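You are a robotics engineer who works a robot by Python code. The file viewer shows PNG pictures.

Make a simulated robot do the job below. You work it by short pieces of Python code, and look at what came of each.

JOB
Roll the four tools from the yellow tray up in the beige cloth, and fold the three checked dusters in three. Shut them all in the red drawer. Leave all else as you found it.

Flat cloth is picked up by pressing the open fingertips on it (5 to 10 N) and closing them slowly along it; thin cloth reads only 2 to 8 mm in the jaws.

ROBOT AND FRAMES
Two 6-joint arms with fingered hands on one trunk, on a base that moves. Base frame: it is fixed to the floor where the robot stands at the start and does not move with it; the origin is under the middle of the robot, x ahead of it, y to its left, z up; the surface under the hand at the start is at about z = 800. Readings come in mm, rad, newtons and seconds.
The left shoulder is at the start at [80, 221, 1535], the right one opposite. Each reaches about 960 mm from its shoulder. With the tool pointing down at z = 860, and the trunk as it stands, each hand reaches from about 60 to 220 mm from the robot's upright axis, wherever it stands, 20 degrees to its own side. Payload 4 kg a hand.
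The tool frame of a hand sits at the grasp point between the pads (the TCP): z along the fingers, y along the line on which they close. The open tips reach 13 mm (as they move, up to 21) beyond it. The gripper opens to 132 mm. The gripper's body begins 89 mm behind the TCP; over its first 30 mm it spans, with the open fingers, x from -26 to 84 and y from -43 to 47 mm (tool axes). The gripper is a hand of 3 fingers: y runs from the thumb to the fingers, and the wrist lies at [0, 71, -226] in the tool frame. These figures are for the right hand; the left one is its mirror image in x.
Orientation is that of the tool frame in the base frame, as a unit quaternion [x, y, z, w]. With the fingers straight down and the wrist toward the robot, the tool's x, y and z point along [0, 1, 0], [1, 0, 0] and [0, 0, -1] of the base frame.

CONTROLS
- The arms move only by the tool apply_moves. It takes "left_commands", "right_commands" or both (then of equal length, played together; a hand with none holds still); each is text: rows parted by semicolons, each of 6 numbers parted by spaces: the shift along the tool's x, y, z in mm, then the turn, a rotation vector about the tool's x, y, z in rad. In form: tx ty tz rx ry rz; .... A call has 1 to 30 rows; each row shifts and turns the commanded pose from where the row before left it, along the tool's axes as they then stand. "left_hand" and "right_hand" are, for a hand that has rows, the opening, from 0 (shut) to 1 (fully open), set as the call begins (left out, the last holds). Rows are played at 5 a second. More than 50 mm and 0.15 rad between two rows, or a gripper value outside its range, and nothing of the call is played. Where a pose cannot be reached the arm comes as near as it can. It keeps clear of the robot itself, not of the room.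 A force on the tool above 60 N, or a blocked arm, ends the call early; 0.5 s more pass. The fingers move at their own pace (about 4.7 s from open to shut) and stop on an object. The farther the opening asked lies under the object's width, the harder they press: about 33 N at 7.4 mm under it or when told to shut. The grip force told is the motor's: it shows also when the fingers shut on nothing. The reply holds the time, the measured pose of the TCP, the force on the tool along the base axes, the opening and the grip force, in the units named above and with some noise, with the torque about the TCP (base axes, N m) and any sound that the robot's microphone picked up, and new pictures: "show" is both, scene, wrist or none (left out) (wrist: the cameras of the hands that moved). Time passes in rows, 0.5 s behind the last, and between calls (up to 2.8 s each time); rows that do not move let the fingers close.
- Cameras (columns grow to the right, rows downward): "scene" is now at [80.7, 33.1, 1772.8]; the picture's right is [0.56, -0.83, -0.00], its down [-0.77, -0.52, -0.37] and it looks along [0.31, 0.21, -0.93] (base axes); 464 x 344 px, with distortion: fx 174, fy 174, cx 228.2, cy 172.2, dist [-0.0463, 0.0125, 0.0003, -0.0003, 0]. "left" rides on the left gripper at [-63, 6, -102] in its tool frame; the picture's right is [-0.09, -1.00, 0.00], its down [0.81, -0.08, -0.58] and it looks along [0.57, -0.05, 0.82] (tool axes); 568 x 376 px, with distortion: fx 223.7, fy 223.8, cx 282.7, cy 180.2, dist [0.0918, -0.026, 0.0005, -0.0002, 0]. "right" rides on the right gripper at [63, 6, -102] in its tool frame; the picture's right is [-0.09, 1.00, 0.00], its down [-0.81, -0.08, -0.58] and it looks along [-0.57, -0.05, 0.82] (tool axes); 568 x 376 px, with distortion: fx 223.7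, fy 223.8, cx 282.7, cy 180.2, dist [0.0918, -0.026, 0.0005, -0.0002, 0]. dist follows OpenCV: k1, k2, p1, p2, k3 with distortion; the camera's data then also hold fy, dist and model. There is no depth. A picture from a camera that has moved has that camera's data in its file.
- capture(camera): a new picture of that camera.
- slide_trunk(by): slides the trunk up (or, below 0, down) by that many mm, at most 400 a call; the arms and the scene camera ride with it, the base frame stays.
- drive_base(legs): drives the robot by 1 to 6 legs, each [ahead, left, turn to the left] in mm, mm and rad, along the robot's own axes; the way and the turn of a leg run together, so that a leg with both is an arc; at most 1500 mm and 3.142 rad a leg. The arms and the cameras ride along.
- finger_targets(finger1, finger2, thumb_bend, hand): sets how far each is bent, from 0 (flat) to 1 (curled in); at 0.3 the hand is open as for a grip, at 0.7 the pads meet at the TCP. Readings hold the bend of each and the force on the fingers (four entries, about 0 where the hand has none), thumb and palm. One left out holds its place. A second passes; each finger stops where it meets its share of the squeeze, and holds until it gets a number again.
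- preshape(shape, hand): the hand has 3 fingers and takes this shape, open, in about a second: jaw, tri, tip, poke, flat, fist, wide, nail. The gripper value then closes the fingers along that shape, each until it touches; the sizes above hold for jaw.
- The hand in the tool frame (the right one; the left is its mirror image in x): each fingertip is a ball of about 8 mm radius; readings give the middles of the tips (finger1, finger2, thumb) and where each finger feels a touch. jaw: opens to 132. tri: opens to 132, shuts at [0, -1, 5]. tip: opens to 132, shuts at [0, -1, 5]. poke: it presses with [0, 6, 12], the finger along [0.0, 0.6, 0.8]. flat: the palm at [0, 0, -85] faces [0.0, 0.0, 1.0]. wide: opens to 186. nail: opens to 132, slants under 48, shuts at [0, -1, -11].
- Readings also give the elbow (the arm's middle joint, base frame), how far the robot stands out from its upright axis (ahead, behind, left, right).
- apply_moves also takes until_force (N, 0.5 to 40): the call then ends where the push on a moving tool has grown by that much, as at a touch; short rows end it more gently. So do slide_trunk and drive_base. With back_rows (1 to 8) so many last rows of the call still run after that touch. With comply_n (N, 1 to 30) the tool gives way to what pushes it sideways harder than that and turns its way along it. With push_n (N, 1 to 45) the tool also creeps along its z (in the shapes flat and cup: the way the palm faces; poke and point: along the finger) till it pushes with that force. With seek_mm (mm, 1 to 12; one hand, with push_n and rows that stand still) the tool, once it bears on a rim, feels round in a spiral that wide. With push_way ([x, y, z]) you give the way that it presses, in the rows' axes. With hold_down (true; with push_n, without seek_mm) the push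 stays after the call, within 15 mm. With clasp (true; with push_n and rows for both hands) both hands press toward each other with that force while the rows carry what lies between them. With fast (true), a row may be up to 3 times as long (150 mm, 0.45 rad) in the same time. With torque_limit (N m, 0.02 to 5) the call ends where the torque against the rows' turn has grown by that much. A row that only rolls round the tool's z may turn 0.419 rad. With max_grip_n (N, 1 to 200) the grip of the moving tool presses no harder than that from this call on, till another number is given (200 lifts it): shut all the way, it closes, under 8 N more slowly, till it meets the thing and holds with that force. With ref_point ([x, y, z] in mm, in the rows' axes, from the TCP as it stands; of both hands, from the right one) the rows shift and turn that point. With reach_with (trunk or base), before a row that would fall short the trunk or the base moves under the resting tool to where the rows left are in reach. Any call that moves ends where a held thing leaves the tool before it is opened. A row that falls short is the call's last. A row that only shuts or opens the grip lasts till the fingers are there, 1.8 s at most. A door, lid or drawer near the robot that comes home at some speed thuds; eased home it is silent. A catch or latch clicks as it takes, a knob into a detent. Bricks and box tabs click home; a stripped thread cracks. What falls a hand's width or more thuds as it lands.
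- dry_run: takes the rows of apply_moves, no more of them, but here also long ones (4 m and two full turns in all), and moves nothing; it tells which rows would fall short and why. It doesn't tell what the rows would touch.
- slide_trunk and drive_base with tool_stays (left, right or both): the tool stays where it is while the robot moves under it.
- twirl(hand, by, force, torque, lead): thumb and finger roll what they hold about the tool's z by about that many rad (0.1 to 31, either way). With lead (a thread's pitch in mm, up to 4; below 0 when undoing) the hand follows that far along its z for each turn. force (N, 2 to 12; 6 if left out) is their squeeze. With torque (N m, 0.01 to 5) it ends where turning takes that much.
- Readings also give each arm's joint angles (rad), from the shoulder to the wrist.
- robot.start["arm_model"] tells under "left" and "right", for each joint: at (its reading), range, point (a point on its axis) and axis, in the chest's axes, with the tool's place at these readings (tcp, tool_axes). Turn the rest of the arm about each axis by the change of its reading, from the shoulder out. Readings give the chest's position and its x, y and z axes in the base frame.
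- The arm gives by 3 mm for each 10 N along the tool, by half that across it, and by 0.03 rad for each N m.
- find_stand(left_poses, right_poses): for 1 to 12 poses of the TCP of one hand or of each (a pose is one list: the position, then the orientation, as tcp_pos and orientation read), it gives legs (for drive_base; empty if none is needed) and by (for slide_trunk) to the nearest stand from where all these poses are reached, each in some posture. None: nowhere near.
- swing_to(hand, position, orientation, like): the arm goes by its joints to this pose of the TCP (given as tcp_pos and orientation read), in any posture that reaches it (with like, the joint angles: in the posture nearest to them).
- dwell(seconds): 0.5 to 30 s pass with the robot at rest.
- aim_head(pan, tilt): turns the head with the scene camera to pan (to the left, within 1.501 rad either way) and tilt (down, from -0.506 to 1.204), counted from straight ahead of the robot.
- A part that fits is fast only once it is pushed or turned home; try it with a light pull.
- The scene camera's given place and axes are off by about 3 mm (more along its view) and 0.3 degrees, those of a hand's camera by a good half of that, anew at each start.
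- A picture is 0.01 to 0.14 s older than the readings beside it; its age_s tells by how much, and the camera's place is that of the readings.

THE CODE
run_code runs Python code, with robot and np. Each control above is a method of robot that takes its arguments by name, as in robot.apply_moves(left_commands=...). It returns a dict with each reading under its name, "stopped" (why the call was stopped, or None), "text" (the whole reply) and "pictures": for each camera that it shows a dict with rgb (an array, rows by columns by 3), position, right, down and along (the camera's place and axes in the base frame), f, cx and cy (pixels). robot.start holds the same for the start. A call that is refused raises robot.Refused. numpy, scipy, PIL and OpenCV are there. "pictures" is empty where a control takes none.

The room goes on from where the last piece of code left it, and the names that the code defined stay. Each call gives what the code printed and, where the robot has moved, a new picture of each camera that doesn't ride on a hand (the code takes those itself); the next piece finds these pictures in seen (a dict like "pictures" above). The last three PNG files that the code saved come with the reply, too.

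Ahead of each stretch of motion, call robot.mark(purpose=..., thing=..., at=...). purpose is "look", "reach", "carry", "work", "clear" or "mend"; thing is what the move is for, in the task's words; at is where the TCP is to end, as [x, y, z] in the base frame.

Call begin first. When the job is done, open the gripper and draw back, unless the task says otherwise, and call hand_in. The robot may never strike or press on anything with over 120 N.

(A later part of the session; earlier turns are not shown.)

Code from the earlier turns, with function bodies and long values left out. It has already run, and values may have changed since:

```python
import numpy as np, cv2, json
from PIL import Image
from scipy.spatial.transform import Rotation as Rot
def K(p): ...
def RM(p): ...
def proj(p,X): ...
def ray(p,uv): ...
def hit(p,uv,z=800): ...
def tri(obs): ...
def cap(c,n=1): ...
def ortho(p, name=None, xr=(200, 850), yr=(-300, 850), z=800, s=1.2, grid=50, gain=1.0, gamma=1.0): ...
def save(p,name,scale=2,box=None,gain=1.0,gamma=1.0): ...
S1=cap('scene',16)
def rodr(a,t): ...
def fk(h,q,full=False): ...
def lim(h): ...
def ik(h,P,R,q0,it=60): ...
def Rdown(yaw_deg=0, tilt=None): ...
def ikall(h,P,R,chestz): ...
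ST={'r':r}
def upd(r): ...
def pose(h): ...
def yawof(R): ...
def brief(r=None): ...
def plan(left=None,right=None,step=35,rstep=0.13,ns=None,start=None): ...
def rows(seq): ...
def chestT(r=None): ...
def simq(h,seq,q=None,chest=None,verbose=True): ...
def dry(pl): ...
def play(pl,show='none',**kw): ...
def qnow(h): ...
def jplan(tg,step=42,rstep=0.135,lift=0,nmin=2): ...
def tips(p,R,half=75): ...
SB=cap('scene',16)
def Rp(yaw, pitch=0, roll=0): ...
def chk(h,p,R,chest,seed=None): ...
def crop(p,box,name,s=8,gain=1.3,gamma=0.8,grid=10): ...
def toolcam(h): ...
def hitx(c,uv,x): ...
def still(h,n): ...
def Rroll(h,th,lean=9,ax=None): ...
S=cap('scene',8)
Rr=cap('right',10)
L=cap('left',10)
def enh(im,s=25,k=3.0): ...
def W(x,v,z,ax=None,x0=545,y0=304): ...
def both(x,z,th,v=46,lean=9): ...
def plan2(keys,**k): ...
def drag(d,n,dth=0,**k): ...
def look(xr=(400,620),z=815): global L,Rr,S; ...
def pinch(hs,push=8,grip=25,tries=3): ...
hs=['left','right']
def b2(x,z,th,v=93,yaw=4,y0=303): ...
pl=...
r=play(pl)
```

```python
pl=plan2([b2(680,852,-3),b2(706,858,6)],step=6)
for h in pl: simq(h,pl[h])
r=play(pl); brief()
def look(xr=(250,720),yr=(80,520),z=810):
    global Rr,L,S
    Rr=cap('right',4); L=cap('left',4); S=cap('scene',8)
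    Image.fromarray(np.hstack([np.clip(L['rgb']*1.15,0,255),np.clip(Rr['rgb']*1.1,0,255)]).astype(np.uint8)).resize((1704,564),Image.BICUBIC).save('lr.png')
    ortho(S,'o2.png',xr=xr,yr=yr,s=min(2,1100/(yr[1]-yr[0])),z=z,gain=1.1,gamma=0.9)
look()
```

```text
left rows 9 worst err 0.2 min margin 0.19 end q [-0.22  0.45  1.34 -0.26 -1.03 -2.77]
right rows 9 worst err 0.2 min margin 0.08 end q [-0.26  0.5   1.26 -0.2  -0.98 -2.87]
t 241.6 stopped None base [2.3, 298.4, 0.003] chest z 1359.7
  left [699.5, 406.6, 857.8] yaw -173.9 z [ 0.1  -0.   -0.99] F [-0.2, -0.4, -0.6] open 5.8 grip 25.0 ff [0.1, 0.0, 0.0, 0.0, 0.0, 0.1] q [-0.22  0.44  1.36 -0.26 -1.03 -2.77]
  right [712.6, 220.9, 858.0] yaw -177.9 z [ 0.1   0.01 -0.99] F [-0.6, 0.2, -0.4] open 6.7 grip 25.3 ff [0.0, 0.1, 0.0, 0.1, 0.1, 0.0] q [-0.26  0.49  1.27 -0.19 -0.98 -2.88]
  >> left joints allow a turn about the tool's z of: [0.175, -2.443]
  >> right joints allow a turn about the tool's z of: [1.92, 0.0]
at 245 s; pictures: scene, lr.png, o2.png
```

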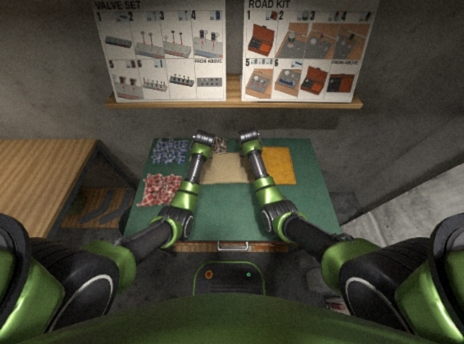

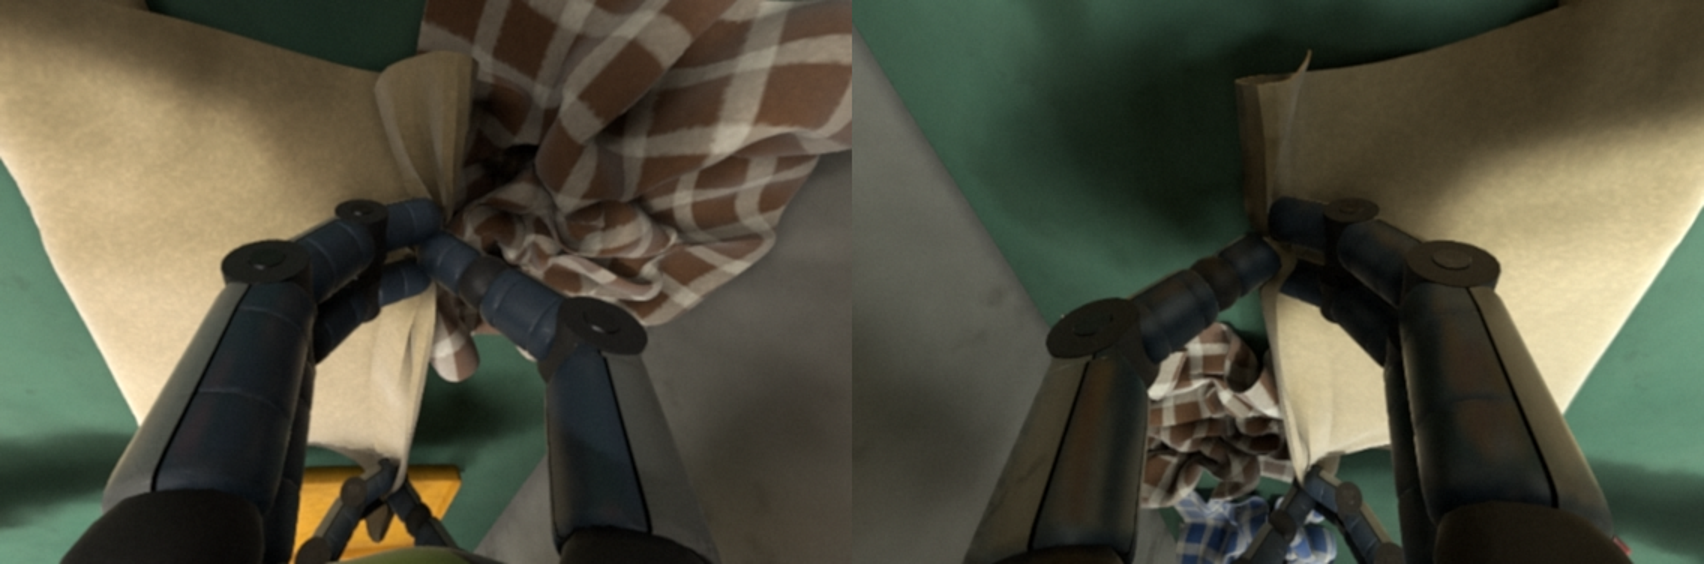

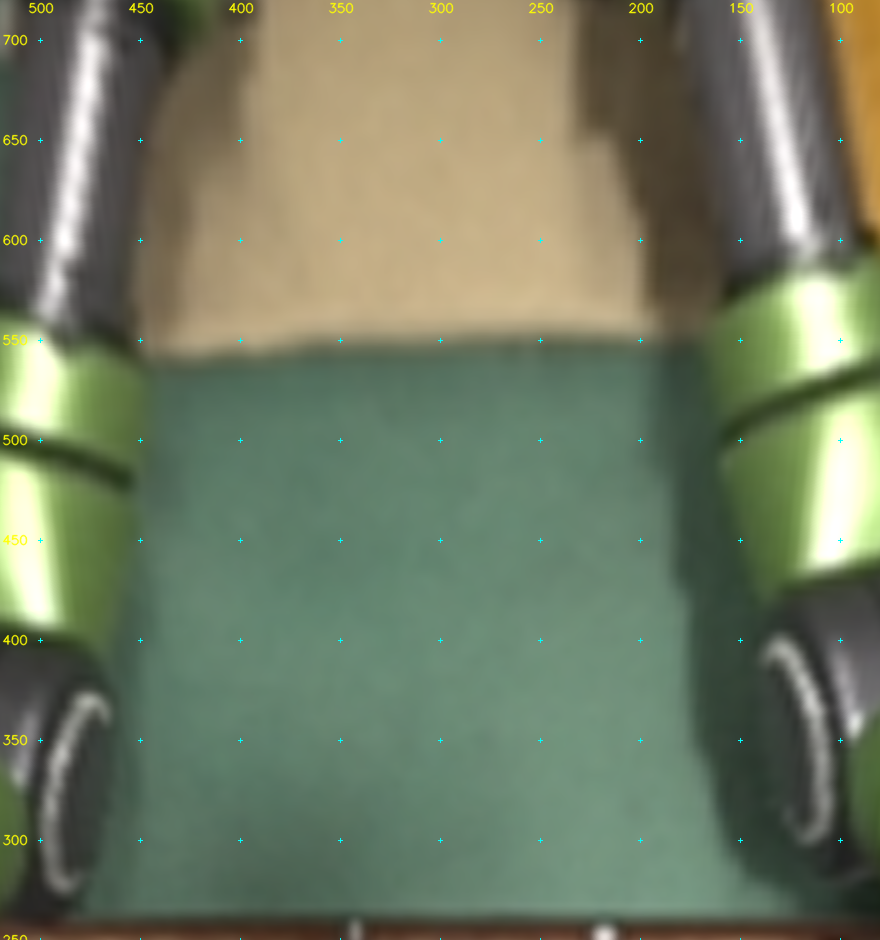

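```python
print('wall foot',hit(S1,[(320,198),(313,222)],0),'pot',tri([(S1,(856/3,718/3)),(SB,(958/3,735/3))]))
r=play(plan2([b2(700,846,5)],step=7))
robot.mark(purpose='clear',thing='edge of the beige cloth',at=[700,310,868])
r=play(plan2([b2(700,847,5),b2(694,868,6)],ns=[4,2]),left_hand=0.3,right_hand=0.3); brief()
robot.mark(purpose='reach',thing='tool roll',at=[575,300,819])
AX=2.5
def both(x,z,th,v=46,lean=8,y0=299,x0=575):
    return {'left':(W(x,v,z,x0=x0,y0=y0),Rroll('left',th,lean)),'right':(W(x,-v,z,x0=x0,y0=y0),Rroll('right',th,lean))}
pl=plan2([both(630,872,3,66,4),both(577,856,-3)],step=14)
for h in pl: simq(h,pl[h])
r=play(pl,left_hand=0.62,right_hand=0.62); brief()
look()
```

```text
wall foot [[  902.87472961 -1032.58606862     0.        ]
 [  631.55208305  -882.61774445     0.        ]] pot (array([ 389.35907246, -483.01275981,  232.12931597]), [3.100670443979426, 3.1022859311440536])
t 247.6 stopped None base [2.2, 298.4, 0.003] chest z 1359.7
  left [688.0, 406.0, 868.1] yaw -174.1 z [ 0.1   0.   -0.99] F [0.2, -0.4, -0.9] open 40.9 grip 0.2 ff [0.0, 0.0, 0.0, 0.0, 0.0, 0.0] q [-0.23  0.41  1.43 -0.26 -1.08 -2.77]
  right [700.6, 221.5, 867.5] yaw -178.4 z [ 0.1  0.  -1. ] F [-0.1, 0.1, -0.1] open 39.1 grip 0.1 ff [0.1, 0.1, 0.1, 0.0, 0.0, 0.0] q [-0.26  0.47  1.35 -0.2  -1.04 -2.88]
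  >> left joints allow a turn about the tool's z of: [0.175, -2.094]
  >> right joints allow a turn about the tool's z of: [2.269, 0.0]
left rows 11 worst err 0.2 min margin 0.22 end q [-0.32  0.23  1.69 -0.12 -1.27 -2.73]
right rows 11 worst err 0.2 min margin 0.13 end q [-0.31  0.25  1.66 -0.06 -1.25 -2.82]
t 250.6 stopped None base [2.3, 298.4, 0.003] chest z 1359.8
  left [574.7, 344.5, 855.7] yaw -177.2 z [-0.05 -0.15 -0.99] F [-0.2, 0.2, 0.4] open 80.6 grip 0.1 ff [0.0, 0.1, 0.1, 0.0, 0.0, 0.0] q [-0.32  0.22  1.7  -0.12 -1.27 -2.72]
  right [579.2, 252.0, 856.2] yaw -177.2 z [-0.05  0.14 -0.99] F [-0.2, -0.3, -0.2] open 82.1 grip 0.1 ff [0.1, 0.1, 0.0, 0.0, 0.0, 0.1] q [-0.31  0.24  1.68 -0.06 -1.25 -2.83]
  >> left joints allow a turn about the tool's z of: [0.175, -1.396]
  >> right joints allow a turn about the tool's z of: [1.571, -0.175]
at 251 s; pictures: scene, lr.png, o2.png
```

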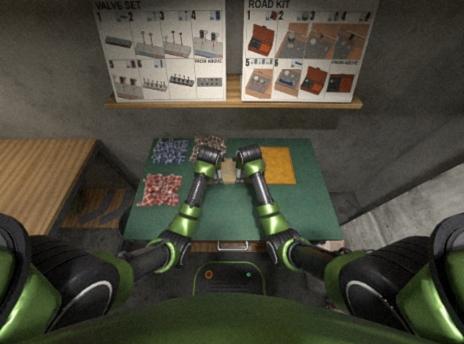

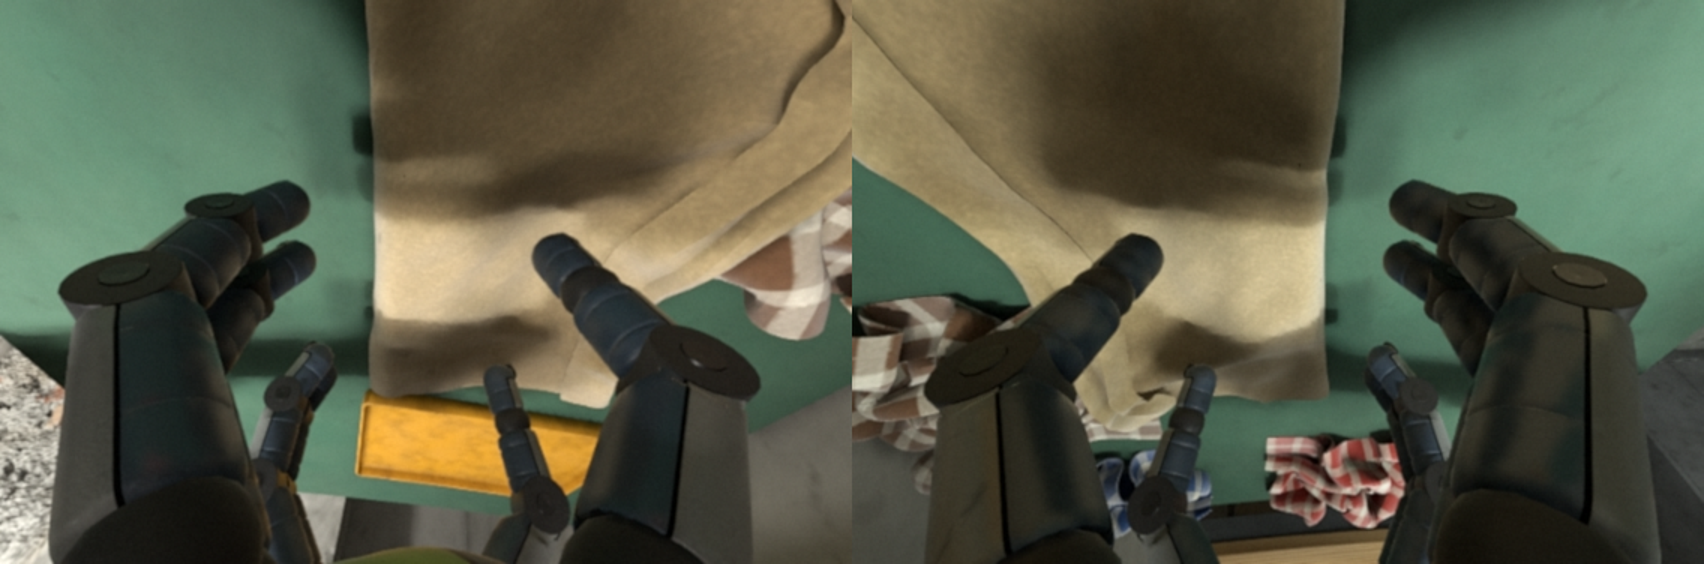

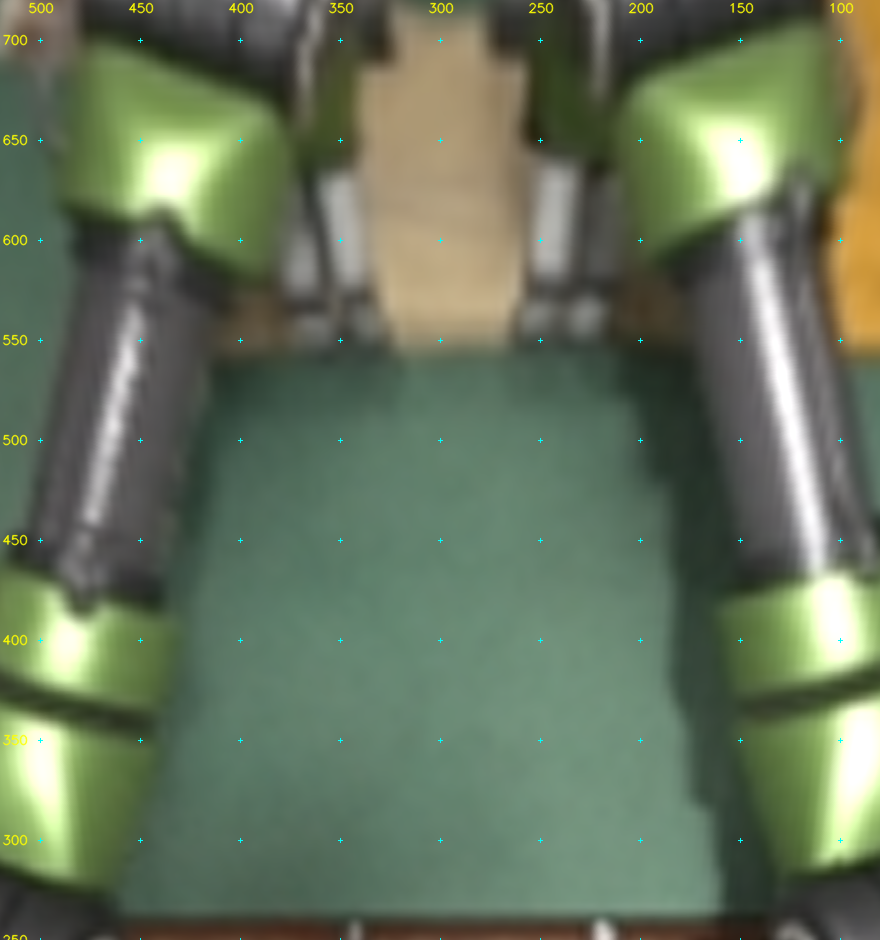

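```python
r=play(plan2([both(569,840,-2),both(568,818,-2)],step=[8,5]),left_hand=0.56,right_hand=0.56,until_force=4); brief()
r=play(plan2([both(572,817.5,-2)],ns=[8]),left_hand=0.0,right_hand=0.0,max_grip_n=16); brief(); print(r['left_fingertips'],r['right_fingertips'])
look()
```

```text
t 252.9 stopped stopped in row 8 (left hand): the force on the tool changed by as much as was asked; the commanded pose now lies on the row's line, as far along as the tool got base [2.3, 298.4, 0.003] chest z 1359.7
  left [567.2, 344.4, 825.6] yaw -177.7 z [-0.03 -0.14 -0.99] F [-0.3, 0.2, 1.7] open 73.4 grip 0.2 ff [0.0, 0.1, 0.1, 0.1, 0.1, 0.0] q [-0.33  0.18  1.66 -0.14 -1.18 -2.71]
  right [570.2, 253.5, 824.4] yaw -177.6 z [-0.04  0.13 -0.99] F [0.1, 0.2, 1.6] open 74.2 grip 0.1 ff [0.0, 0.0, 0.0, 0.1, 0.1, 0.0] q [-0.32  0.2   1.64 -0.08 -1.17 -2.8 ]
  >> left joints allow a turn about the tool's z of: [0.175, -1.571]
  >> right joints allow a turn about the tool's z of: [1.571, -0.175]
  >> stopped in row 8 (left hand): the force on the tool changed by as much as was asked; the commanded pose now lies on the row's line, as far along as the tool got
t 255.4 stopped None base [2.2, 298.4, 0.003] chest z 1359.9
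  left [571.0, 344.7, 824.8] yaw -177.3 z [-0.   -0.14 -0.99] F [-1.1, -0.7, 15.7] open 40.6 grip 0.0 ff [0.0, 0.1, 0.0, 0.0, 0.0, 0.0] q [-0.33  0.18  1.65 -0.14 -1.14 -2.7 ]
  right [575.1, 252.9, 823.6] yaw -177.5 z [-0.02  0.14 -0.99] F [2.6, 0.3, 9.6] open 41.2 grip 8.8 ff [0.0, 0.2, 0.0, 0.0, 0.1, 0.1] q [-0.32  0.2   1.62 -0.08 -1.14 -2.8 ]
  >> left joints allow a turn about the tool's z of: [0.175, -1.571]
  >> right joints allow a turn about the tool's z of: [1.745, -0.175]
[[-11.6, 22.9, 4.4], [11.3, 17.8, 5.8], [0.3, -38.3, 3.7]] [[11.7, 20.6, 3.5], [-12.0, 18.5, 5.4], [-0.2, -38.2, 4.0]]
at 269 s; pictures: scene, lr.png, o2.png
```

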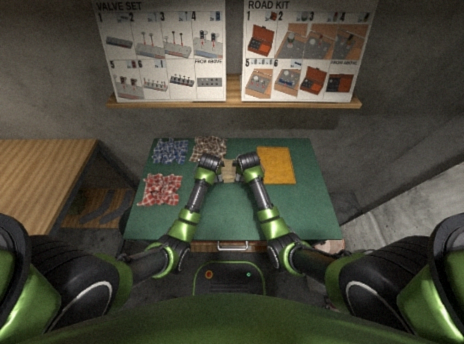

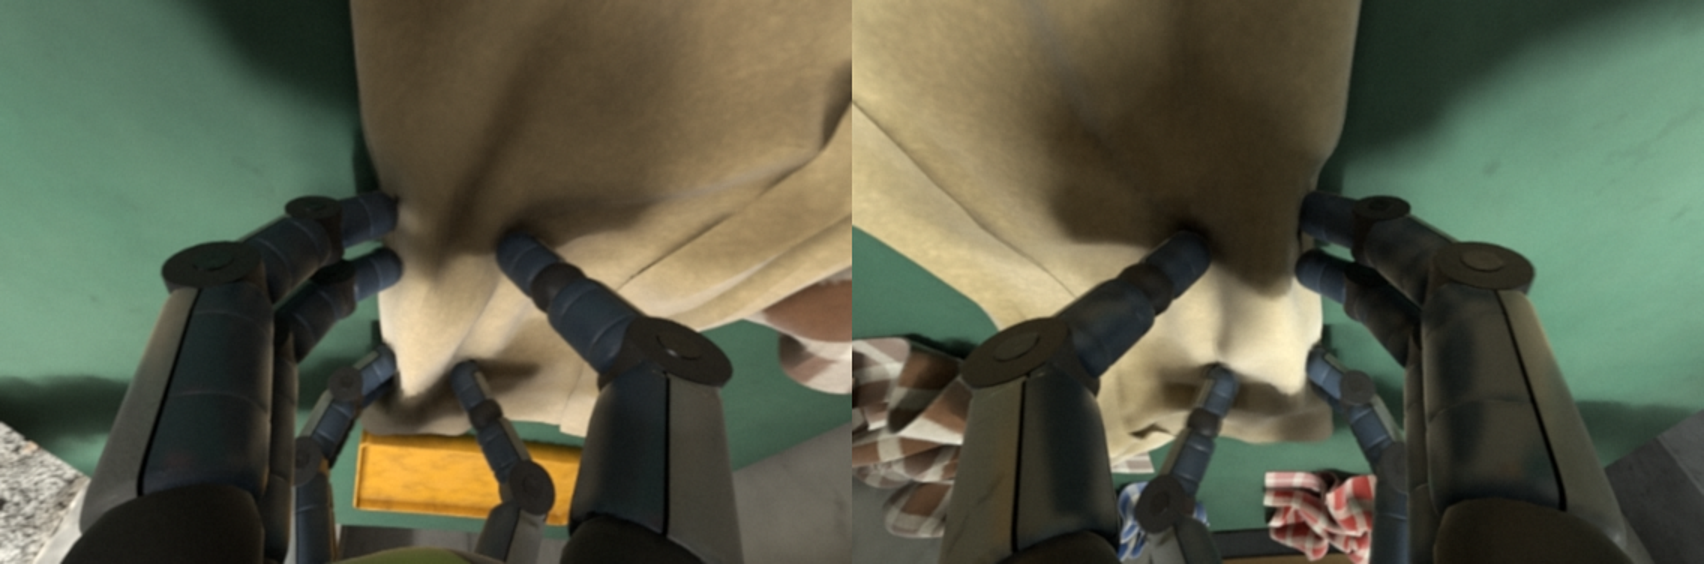

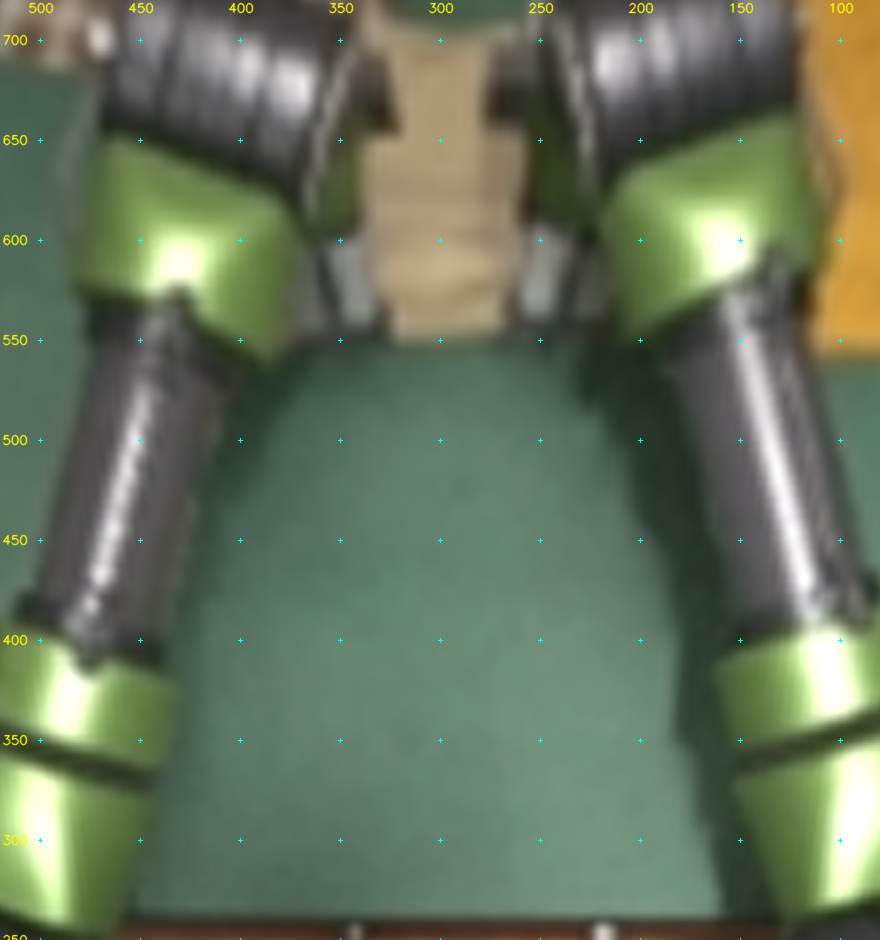

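```python
robot.mark(purpose='mend',thing='tool roll',at=[587,300,818])
r=play(plan2([both(572,830,-2),both(574,846,-1),both(587,846,-1)],ns=[2,3,6]),left_hand=0.74,right_hand=0.74); brief()
r=play(plan2([both(587,817.5,-1)],step=5),until_force=4); brief()
look()
```

```text
t 272.3 stopped None base [2.3, 298.4, 0.003] chest z 1359.8
  left [583.6, 346.0, 838.0] yaw -177.4 z [-0.03 -0.13 -0.99] F [-0.5, 0.0, -0.3] open 98.6 grip 0.0 ff [0.0, 0.1, 0.0, 0.1, 0.0, 0.1] q [-0.32  0.23  1.63 -0.13 -1.21 -2.72]
  right [587.7, 252.8, 839.6] yaw -177.6 z [-0.04  0.14 -0.99] F [-0.6, -0.4, -0.2] open 97.1 grip 0.1 ff [0.0, 0.0, 0.0, 0.0, 0.0, 0.0] q [-0.31  0.24  1.62 -0.06 -1.19 -2.82]
  >> left joints allow a turn about the tool's z of: [0.175, -1.571]
  >> right joints allow a turn about the tool's z of: [1.571, -0.175]
t 273.8 stopped None base [2.3, 298.4, 0.003] chest z 1359.8
  left [584.7, 345.8, 817.2] yaw -177.5 z [-0.02 -0.14 -0.99] F [-0.2, 0.6, 1.0] open 98.6 grip 0.2 ff [0.1, 0.0, 0.1, 0.0, 0.0, 0.0] q [-0.32  0.22  1.59 -0.14 -1.13 -2.71]
  right [589.3, 253.8, 817.5] yaw -177.5 z [-0.02  0.14 -0.99] F [-0.2, 0.1, 0.2] open 97.1 grip 0.1 ff [0.0, 0.0, 0.0, 0.0, 0.0, 0.1] q [-0.31  0.23  1.57 -0.07 -1.11 -2.81]
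  >> left joints allow a turn about the tool's z of: [0.175, -1.745]
  >> right joints allow a turn about the tool's z of: [1.745, 0.0]
at 274 s; pictures: scene, lr.png, o2.png
```

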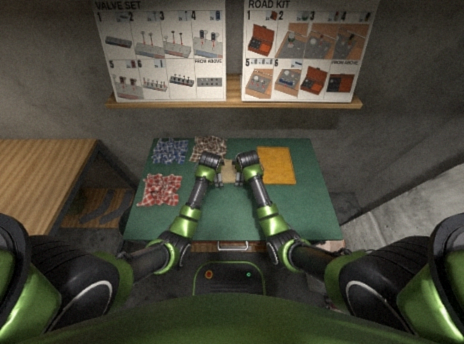

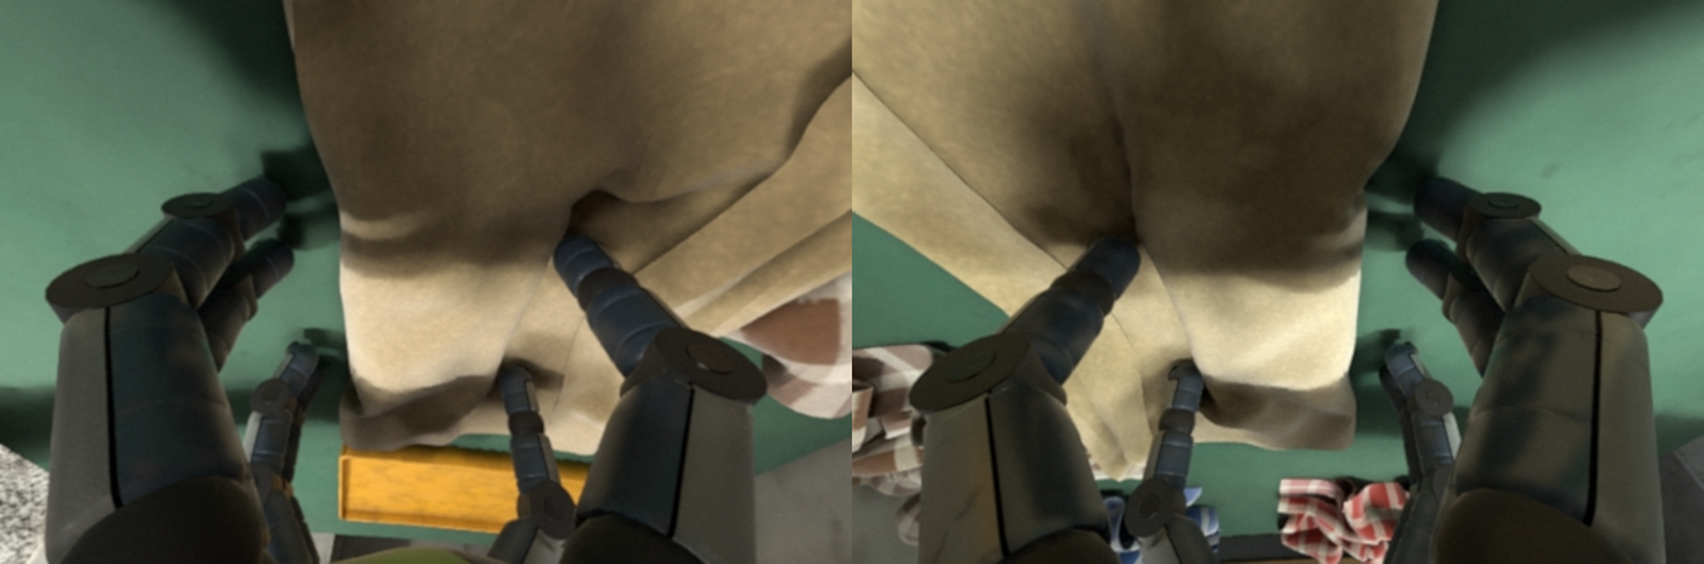

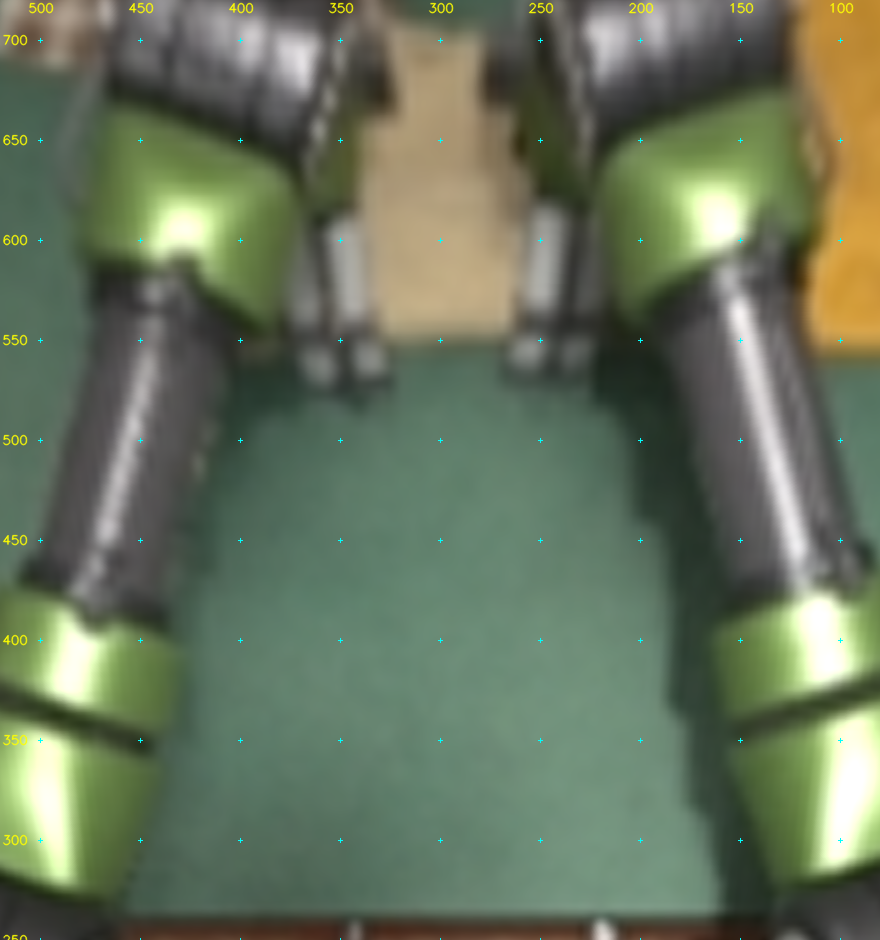

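```python
def pose(h,cmd=True):
    r=ST['r']; p=np.array(r[h+'_tcp_pos'],float); R=Rot.from_quat(r[h+'_orientation']).as_matrix()
    F=np.array(r[h+'_ft_force'],float)
    if cmd and np.linalg.norm(F)>2.5:
        f=R.T@F; p=p-R@(f*np.array([0.2,0.2,0.38]))
    return p,R
def b2(x,z,th,v=93,yaw=2.5,y0=300):
    return {'left':(W(x,v,z,y0=y0),Rp(180+yaw+3,th)),'right':(W(x,-v,z,y0=y0),Rp(180+yaw-3,th))}
robot.mark(purpose='mend',thing='long end of the beige cloth',at=[660,300,815])
r=play(plan2([both(588,852,-1)],step=14))
pl=plan2([both(620,864,0,62,4),b2(660,862,0,78)],ns=[5,6])
for h in pl: simq(h,pl[h])
r=play(pl,left_hand=0.27,right_hand=0.27); brief()
look()
a=ortho(Rr,None,xr=(530,760),yr=(130,480),z=808,s=2.6,grid=20,gain=1.3)
b=ortho(L,None,xr=(530,760),yr=(130,480),z=808,s=2.6,grid=20,gain=1.5)
Image.fromarray(np.vstack([a,b])).save('o.png')
```

```text
left rows 11 worst err 0.1 min margin 0.23 end q [-0.27  0.41  1.43 -0.25 -1.19 -2.76]
right rows 11 worst err 0.1 min margin 0.14 end q [-0.29  0.44  1.39 -0.21 -1.16 -2.83]
t 277.7 stopped None base [2.3, 298.4, 0.003] chest z 1359.8
  left [656.6, 382.9, 862.5] yaw -175.1 z [ 0. -0. -1.] F [-0.5, -0.3, -0.4] open 35.7 grip 0.1 ff [0.1, 0.1, 0.1, 0.1, 0.0, 0.0] q [-0.27  0.4   1.45 -0.24 -1.19 -2.77]
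  right [663.2, 226.9, 862.5] yaw 179.6 z [ 0.  0. -1.] F [-0.2, -0.2, 0.0] open 35.4 grip 0.1 ff [0.1, 0.0, 0.1, 0.0, 0.0, 0.0] q [-0.29  0.43  1.41 -0.2  -1.17 -2.83]
  >> left joints allow a turn about the tool's z of: [0.175, -1.745]
  >> right joints allow a turn about the tool's z of: [2.094, 0.0]
at 278 s; pictures: scene, lr.png, o2.png, o.png
```

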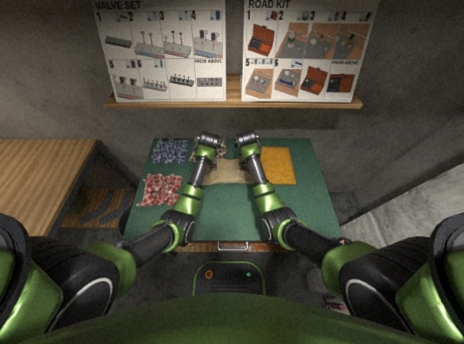

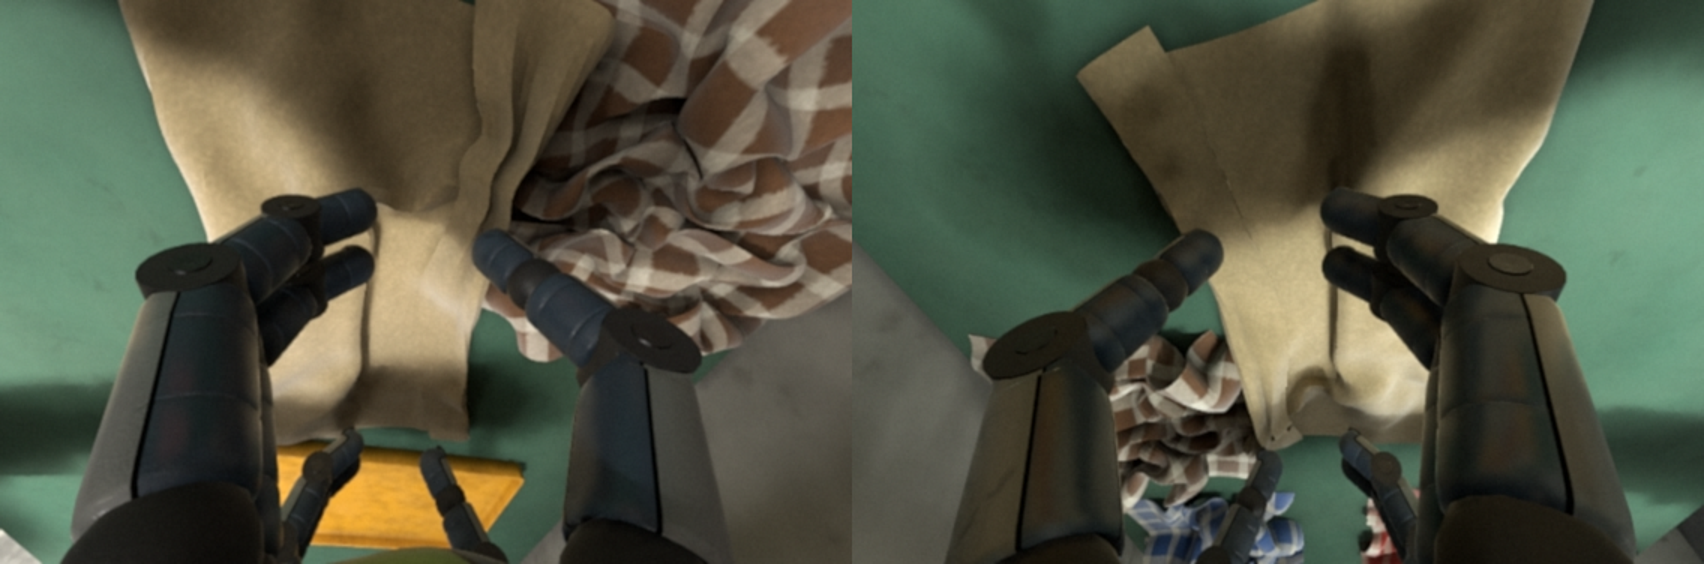

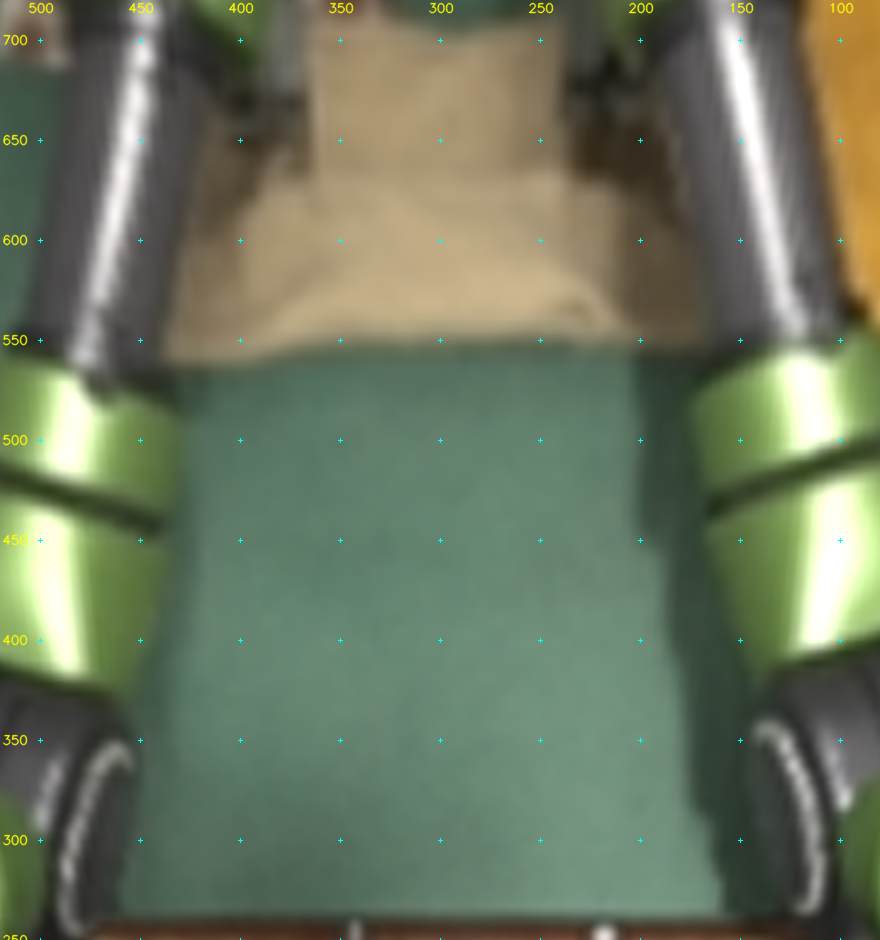

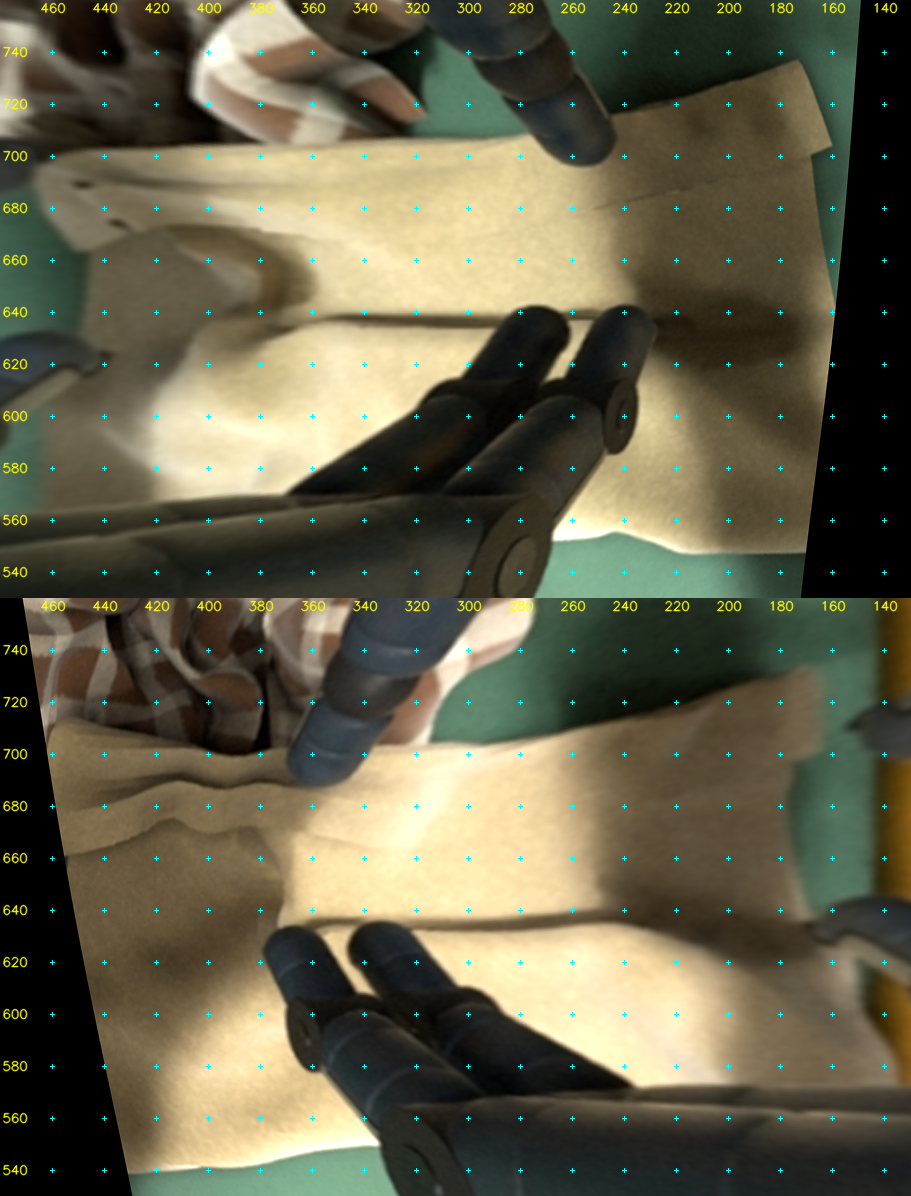

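```python
def slowpinch(hs,push=8,final=25,n0=2,verbose=True):
    hs=[hs] if isinstance(hs,str) else hs
    z={h+'_hand':0.0 for h in hs}
    r=play(still(hs,n0),push_n=push)
    for k in range(4):
        op=max(r[h+'_opening'] for h in hs)
        r=play(still(hs,int(np.clip((op-18)/2.4,2,28))),push_n=push,max_grip_n=7,**z)
        if verbose: print('  slow',k,(r['stopped'] or '')[:60],[(r[h+'_opening'],r[h+'_grasp_force'],r[h+'_ft_force'][2]) for h in hs])
        if not r['stopped'] or max(r[h+'_opening'] for h in hs)<22: break
    r=play(still(hs,3),push_n=min(push,4),max_grip_n=final,**z)
    if verbose: print('  firm',(r['stopped'] or '')[:60],[(r[h+'_opening'],r[h+'_grasp_force'],r[h+'_ft_force'][2]) for h in hs])
    return r
pl=plan(left=[([670,380,832],Rp(184,4)),([670,380,812],Rp(184,4))],right=[([676,224,832],Rp(181,2)),([676,224,812],Rp(181,2))],step=[15,4])
r=play(pl,until_force=5); brief()
r=slowpinch(['left','right'],n0=4); brief(); print(r['left_fingertips'],r['right_fingertips'])
look()
```

```text
t 280.5 stopped stopped in row 8 (left hand): the force on the tool changed by as much as was asked; the commanded pose now lies on the row's line, as far along as the tool got base [2.3, 298.4, 0.003] chest z 1359.7
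  left [670.7, 380.0, 822.5] yaw -175.4 z [ 0.07  0.   -1.  ] F [-0.6, 0.0, -0.2] open 34.5 grip 0.1 ff [0.0, 0.1, 0.0, 0.0, 0.1, 0.0] q [-0.28  0.39  1.35 -0.29 -1.01 -2.72]
  right [675.7, 224.0, 820.9] yaw -179.2 z [ 0.03  0.   -1.  ] F [0.1, -0.3, 0.3] open 35.4 grip 0.1 ff [0.1, 0.0, 0.0, 0.0, 0.0, 0.0] q [-0.28  0.43  1.29 -0.21 -1.01 -2.83]
  >> left joints allow a turn about the tool's z of: [0.175, -2.269]
  >> right joints allow a turn about the tool's z of: [1.92, 0.0]
  >> stopped in row 8 (left hand): the force on the tool changed by as much as was asked; the commanded pose now lies on the row's line, as far along as the tool got
  slow 0 stopped in row 3 (right hand): the held thing left the tool; [(0.0, 6.8, 2.8), (5.8, 0.1, 3.2)]
  firm  [(0.0, 25.3, 3.8), (0.3, 25.4, 0.4)]
t 286.1 stopped None base [2.3, 298.4, 0.003] chest z 1359.8
  left [671.1, 380.1, 816.4] yaw -175.4 z [ 0.07  0.   -1.  ] F [-1.3, -0.3, 3.8] open 0.0 grip 25.3 ff [0.0, 0.0, 0.1, 0.0, 0.1, 0.0] q [-0.28  0.39  1.32 -0.29 -0.99 -2.71]
  right [675.9, 224.4, 814.2] yaw -179.2 z [ 0.03  0.   -1.  ] F [-0.2, 0.1, 0.4] open 0.3 grip 25.4 ff [0.0, 0.1, 0.0, 0.0, 0.0, 0.0] q [-0.28  0.44  1.26 -0.21 -0.99 -2.83]
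  >> left joints allow a turn about the tool's z of: [0.175, -2.094]
  >> right joints allow a turn about the tool's z of: [1.92, 0.0]
[[-12.1, 10.6, 2.5], [11.3, 7.0, 6.8], [0.2, -0.4, 2.8]] [[12.2, 13.2, 1.7], [-12.5, 8.1, 3.7], [0.0, 7.8, -0.5]]
at 286 s; pictures: scene, lr.png, o2.png
```

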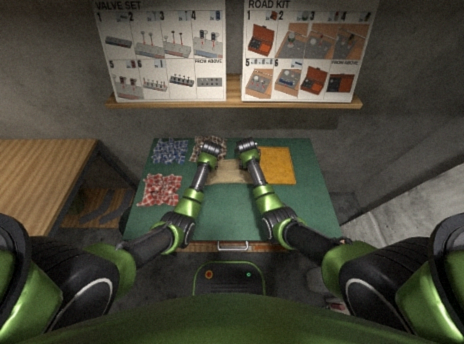

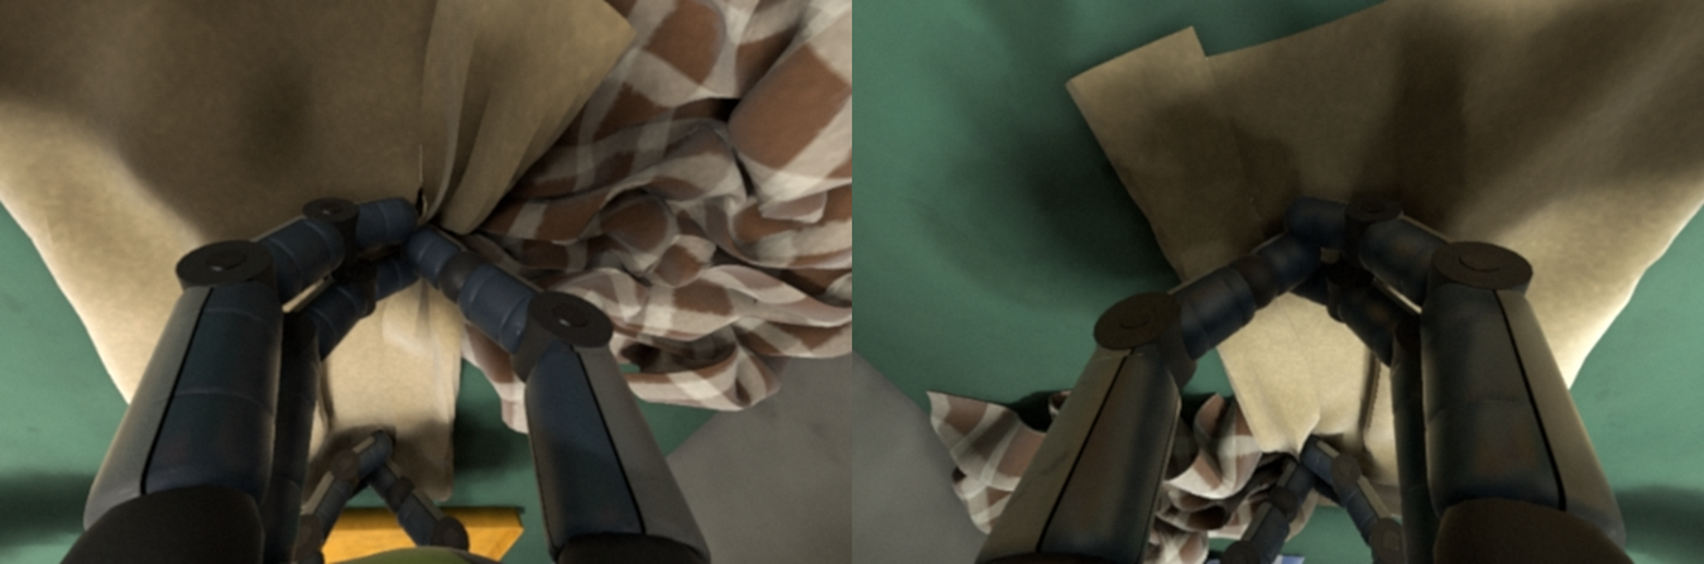

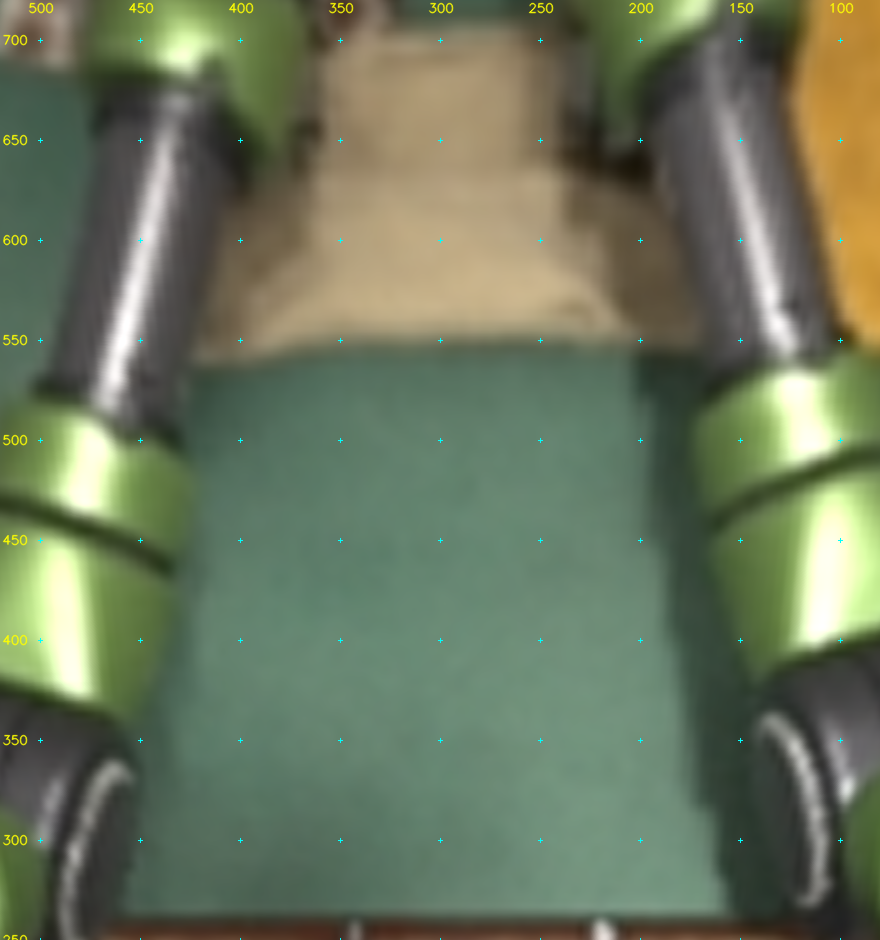

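```python
r=play(plan(right=[([676,224,828],Rp(181,1))],ns=[1]))
r=play(plan(right=[([679,220,829],Rp(181,-1.5)),([679,220,820],Rp(181,-1.5))],ns=[8,2]),right_hand=0.38)
r=play(plan(right=[([679,220,811],Rp(181,-1.5))],step=3),until_force=5); brief()
r=slowpinch('right',push=9,n0=4); brief(); print(r['right_fingertips'])
look()
```

```text
t 291.1 stopped stopped in row 4 (right hand): the force on the tool changed by as much as was asked; the commanded pose now lies on the row's line, as far along as the tool got base [2.2, 298.4, 0.003] chest z 1359.7
  left [671.2, 380.1, 816.6] yaw -175.4 z [ 0.07  0.   -1.  ] F [-1.2, 0.0, 2.3] open 0.0 grip 25.2 ff [0.0, 0.0, 0.0, 0.0, 0.0, 0.0] q [-0.28  0.39  1.32 -0.29 -0.99 -2.71]
  right [679.5, 220.3, 816.0] yaw -178.9 z [-0.02 -0.   -1.  ] F [-0.4, -0.8, 2.9] open 48.7 grip 0.0 ff [0.0, 0.0, 0.0, 0.1, 0.1, 0.0] q [-0.26  0.48  1.2  -0.18 -1.03 -2.86]
  >> right joints allow a turn about the tool's z of: [1.571, 0.0]
  >> stopped in row 4 (right hand): the force on the tool changed by as much as was asked; the commanded pose now lies on the row's line, as far along as the tool got
  slow 0  [(16.8, 6.8, 9.6)]
  firm  [(8.1, 25.3, 4.1)]
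t 297.9 stopped None base [2.2, 298.4, 0.003] chest z 1359.8
  left [671.0, 380.1, 816.5] yaw -175.4 z [ 0.07  0.   -1.  ] F [-0.4, -0.6, 1.9] open 0.0 grip 25.3 ff [0.0, 0.1, 0.1, 0.1, 0.0, 0.0] q [-0.28  0.39  1.32 -0.3  -0.99 -2.71]
  right [679.1, 220.8, 812.2] yaw -178.9 z [-0.02  0.   -1.  ] F [0.7, 0.0, 4.1] open 8.1 grip 25.3 ff [0.0, 0.1, 0.1, 0.0, 0.1, 0.0] q [-0.26  0.48  1.2  -0.18 -1.02 -2.86]
  >> right joints allow a turn about the tool's z of: [1.571, 0.0]
[[10.9, -4.5, 0.3], [-12.0, -6.1, 1.8], [-0.2, -15.1, 0.8]]
at 298 s; pictures: scene, lr.png, o2.png
```

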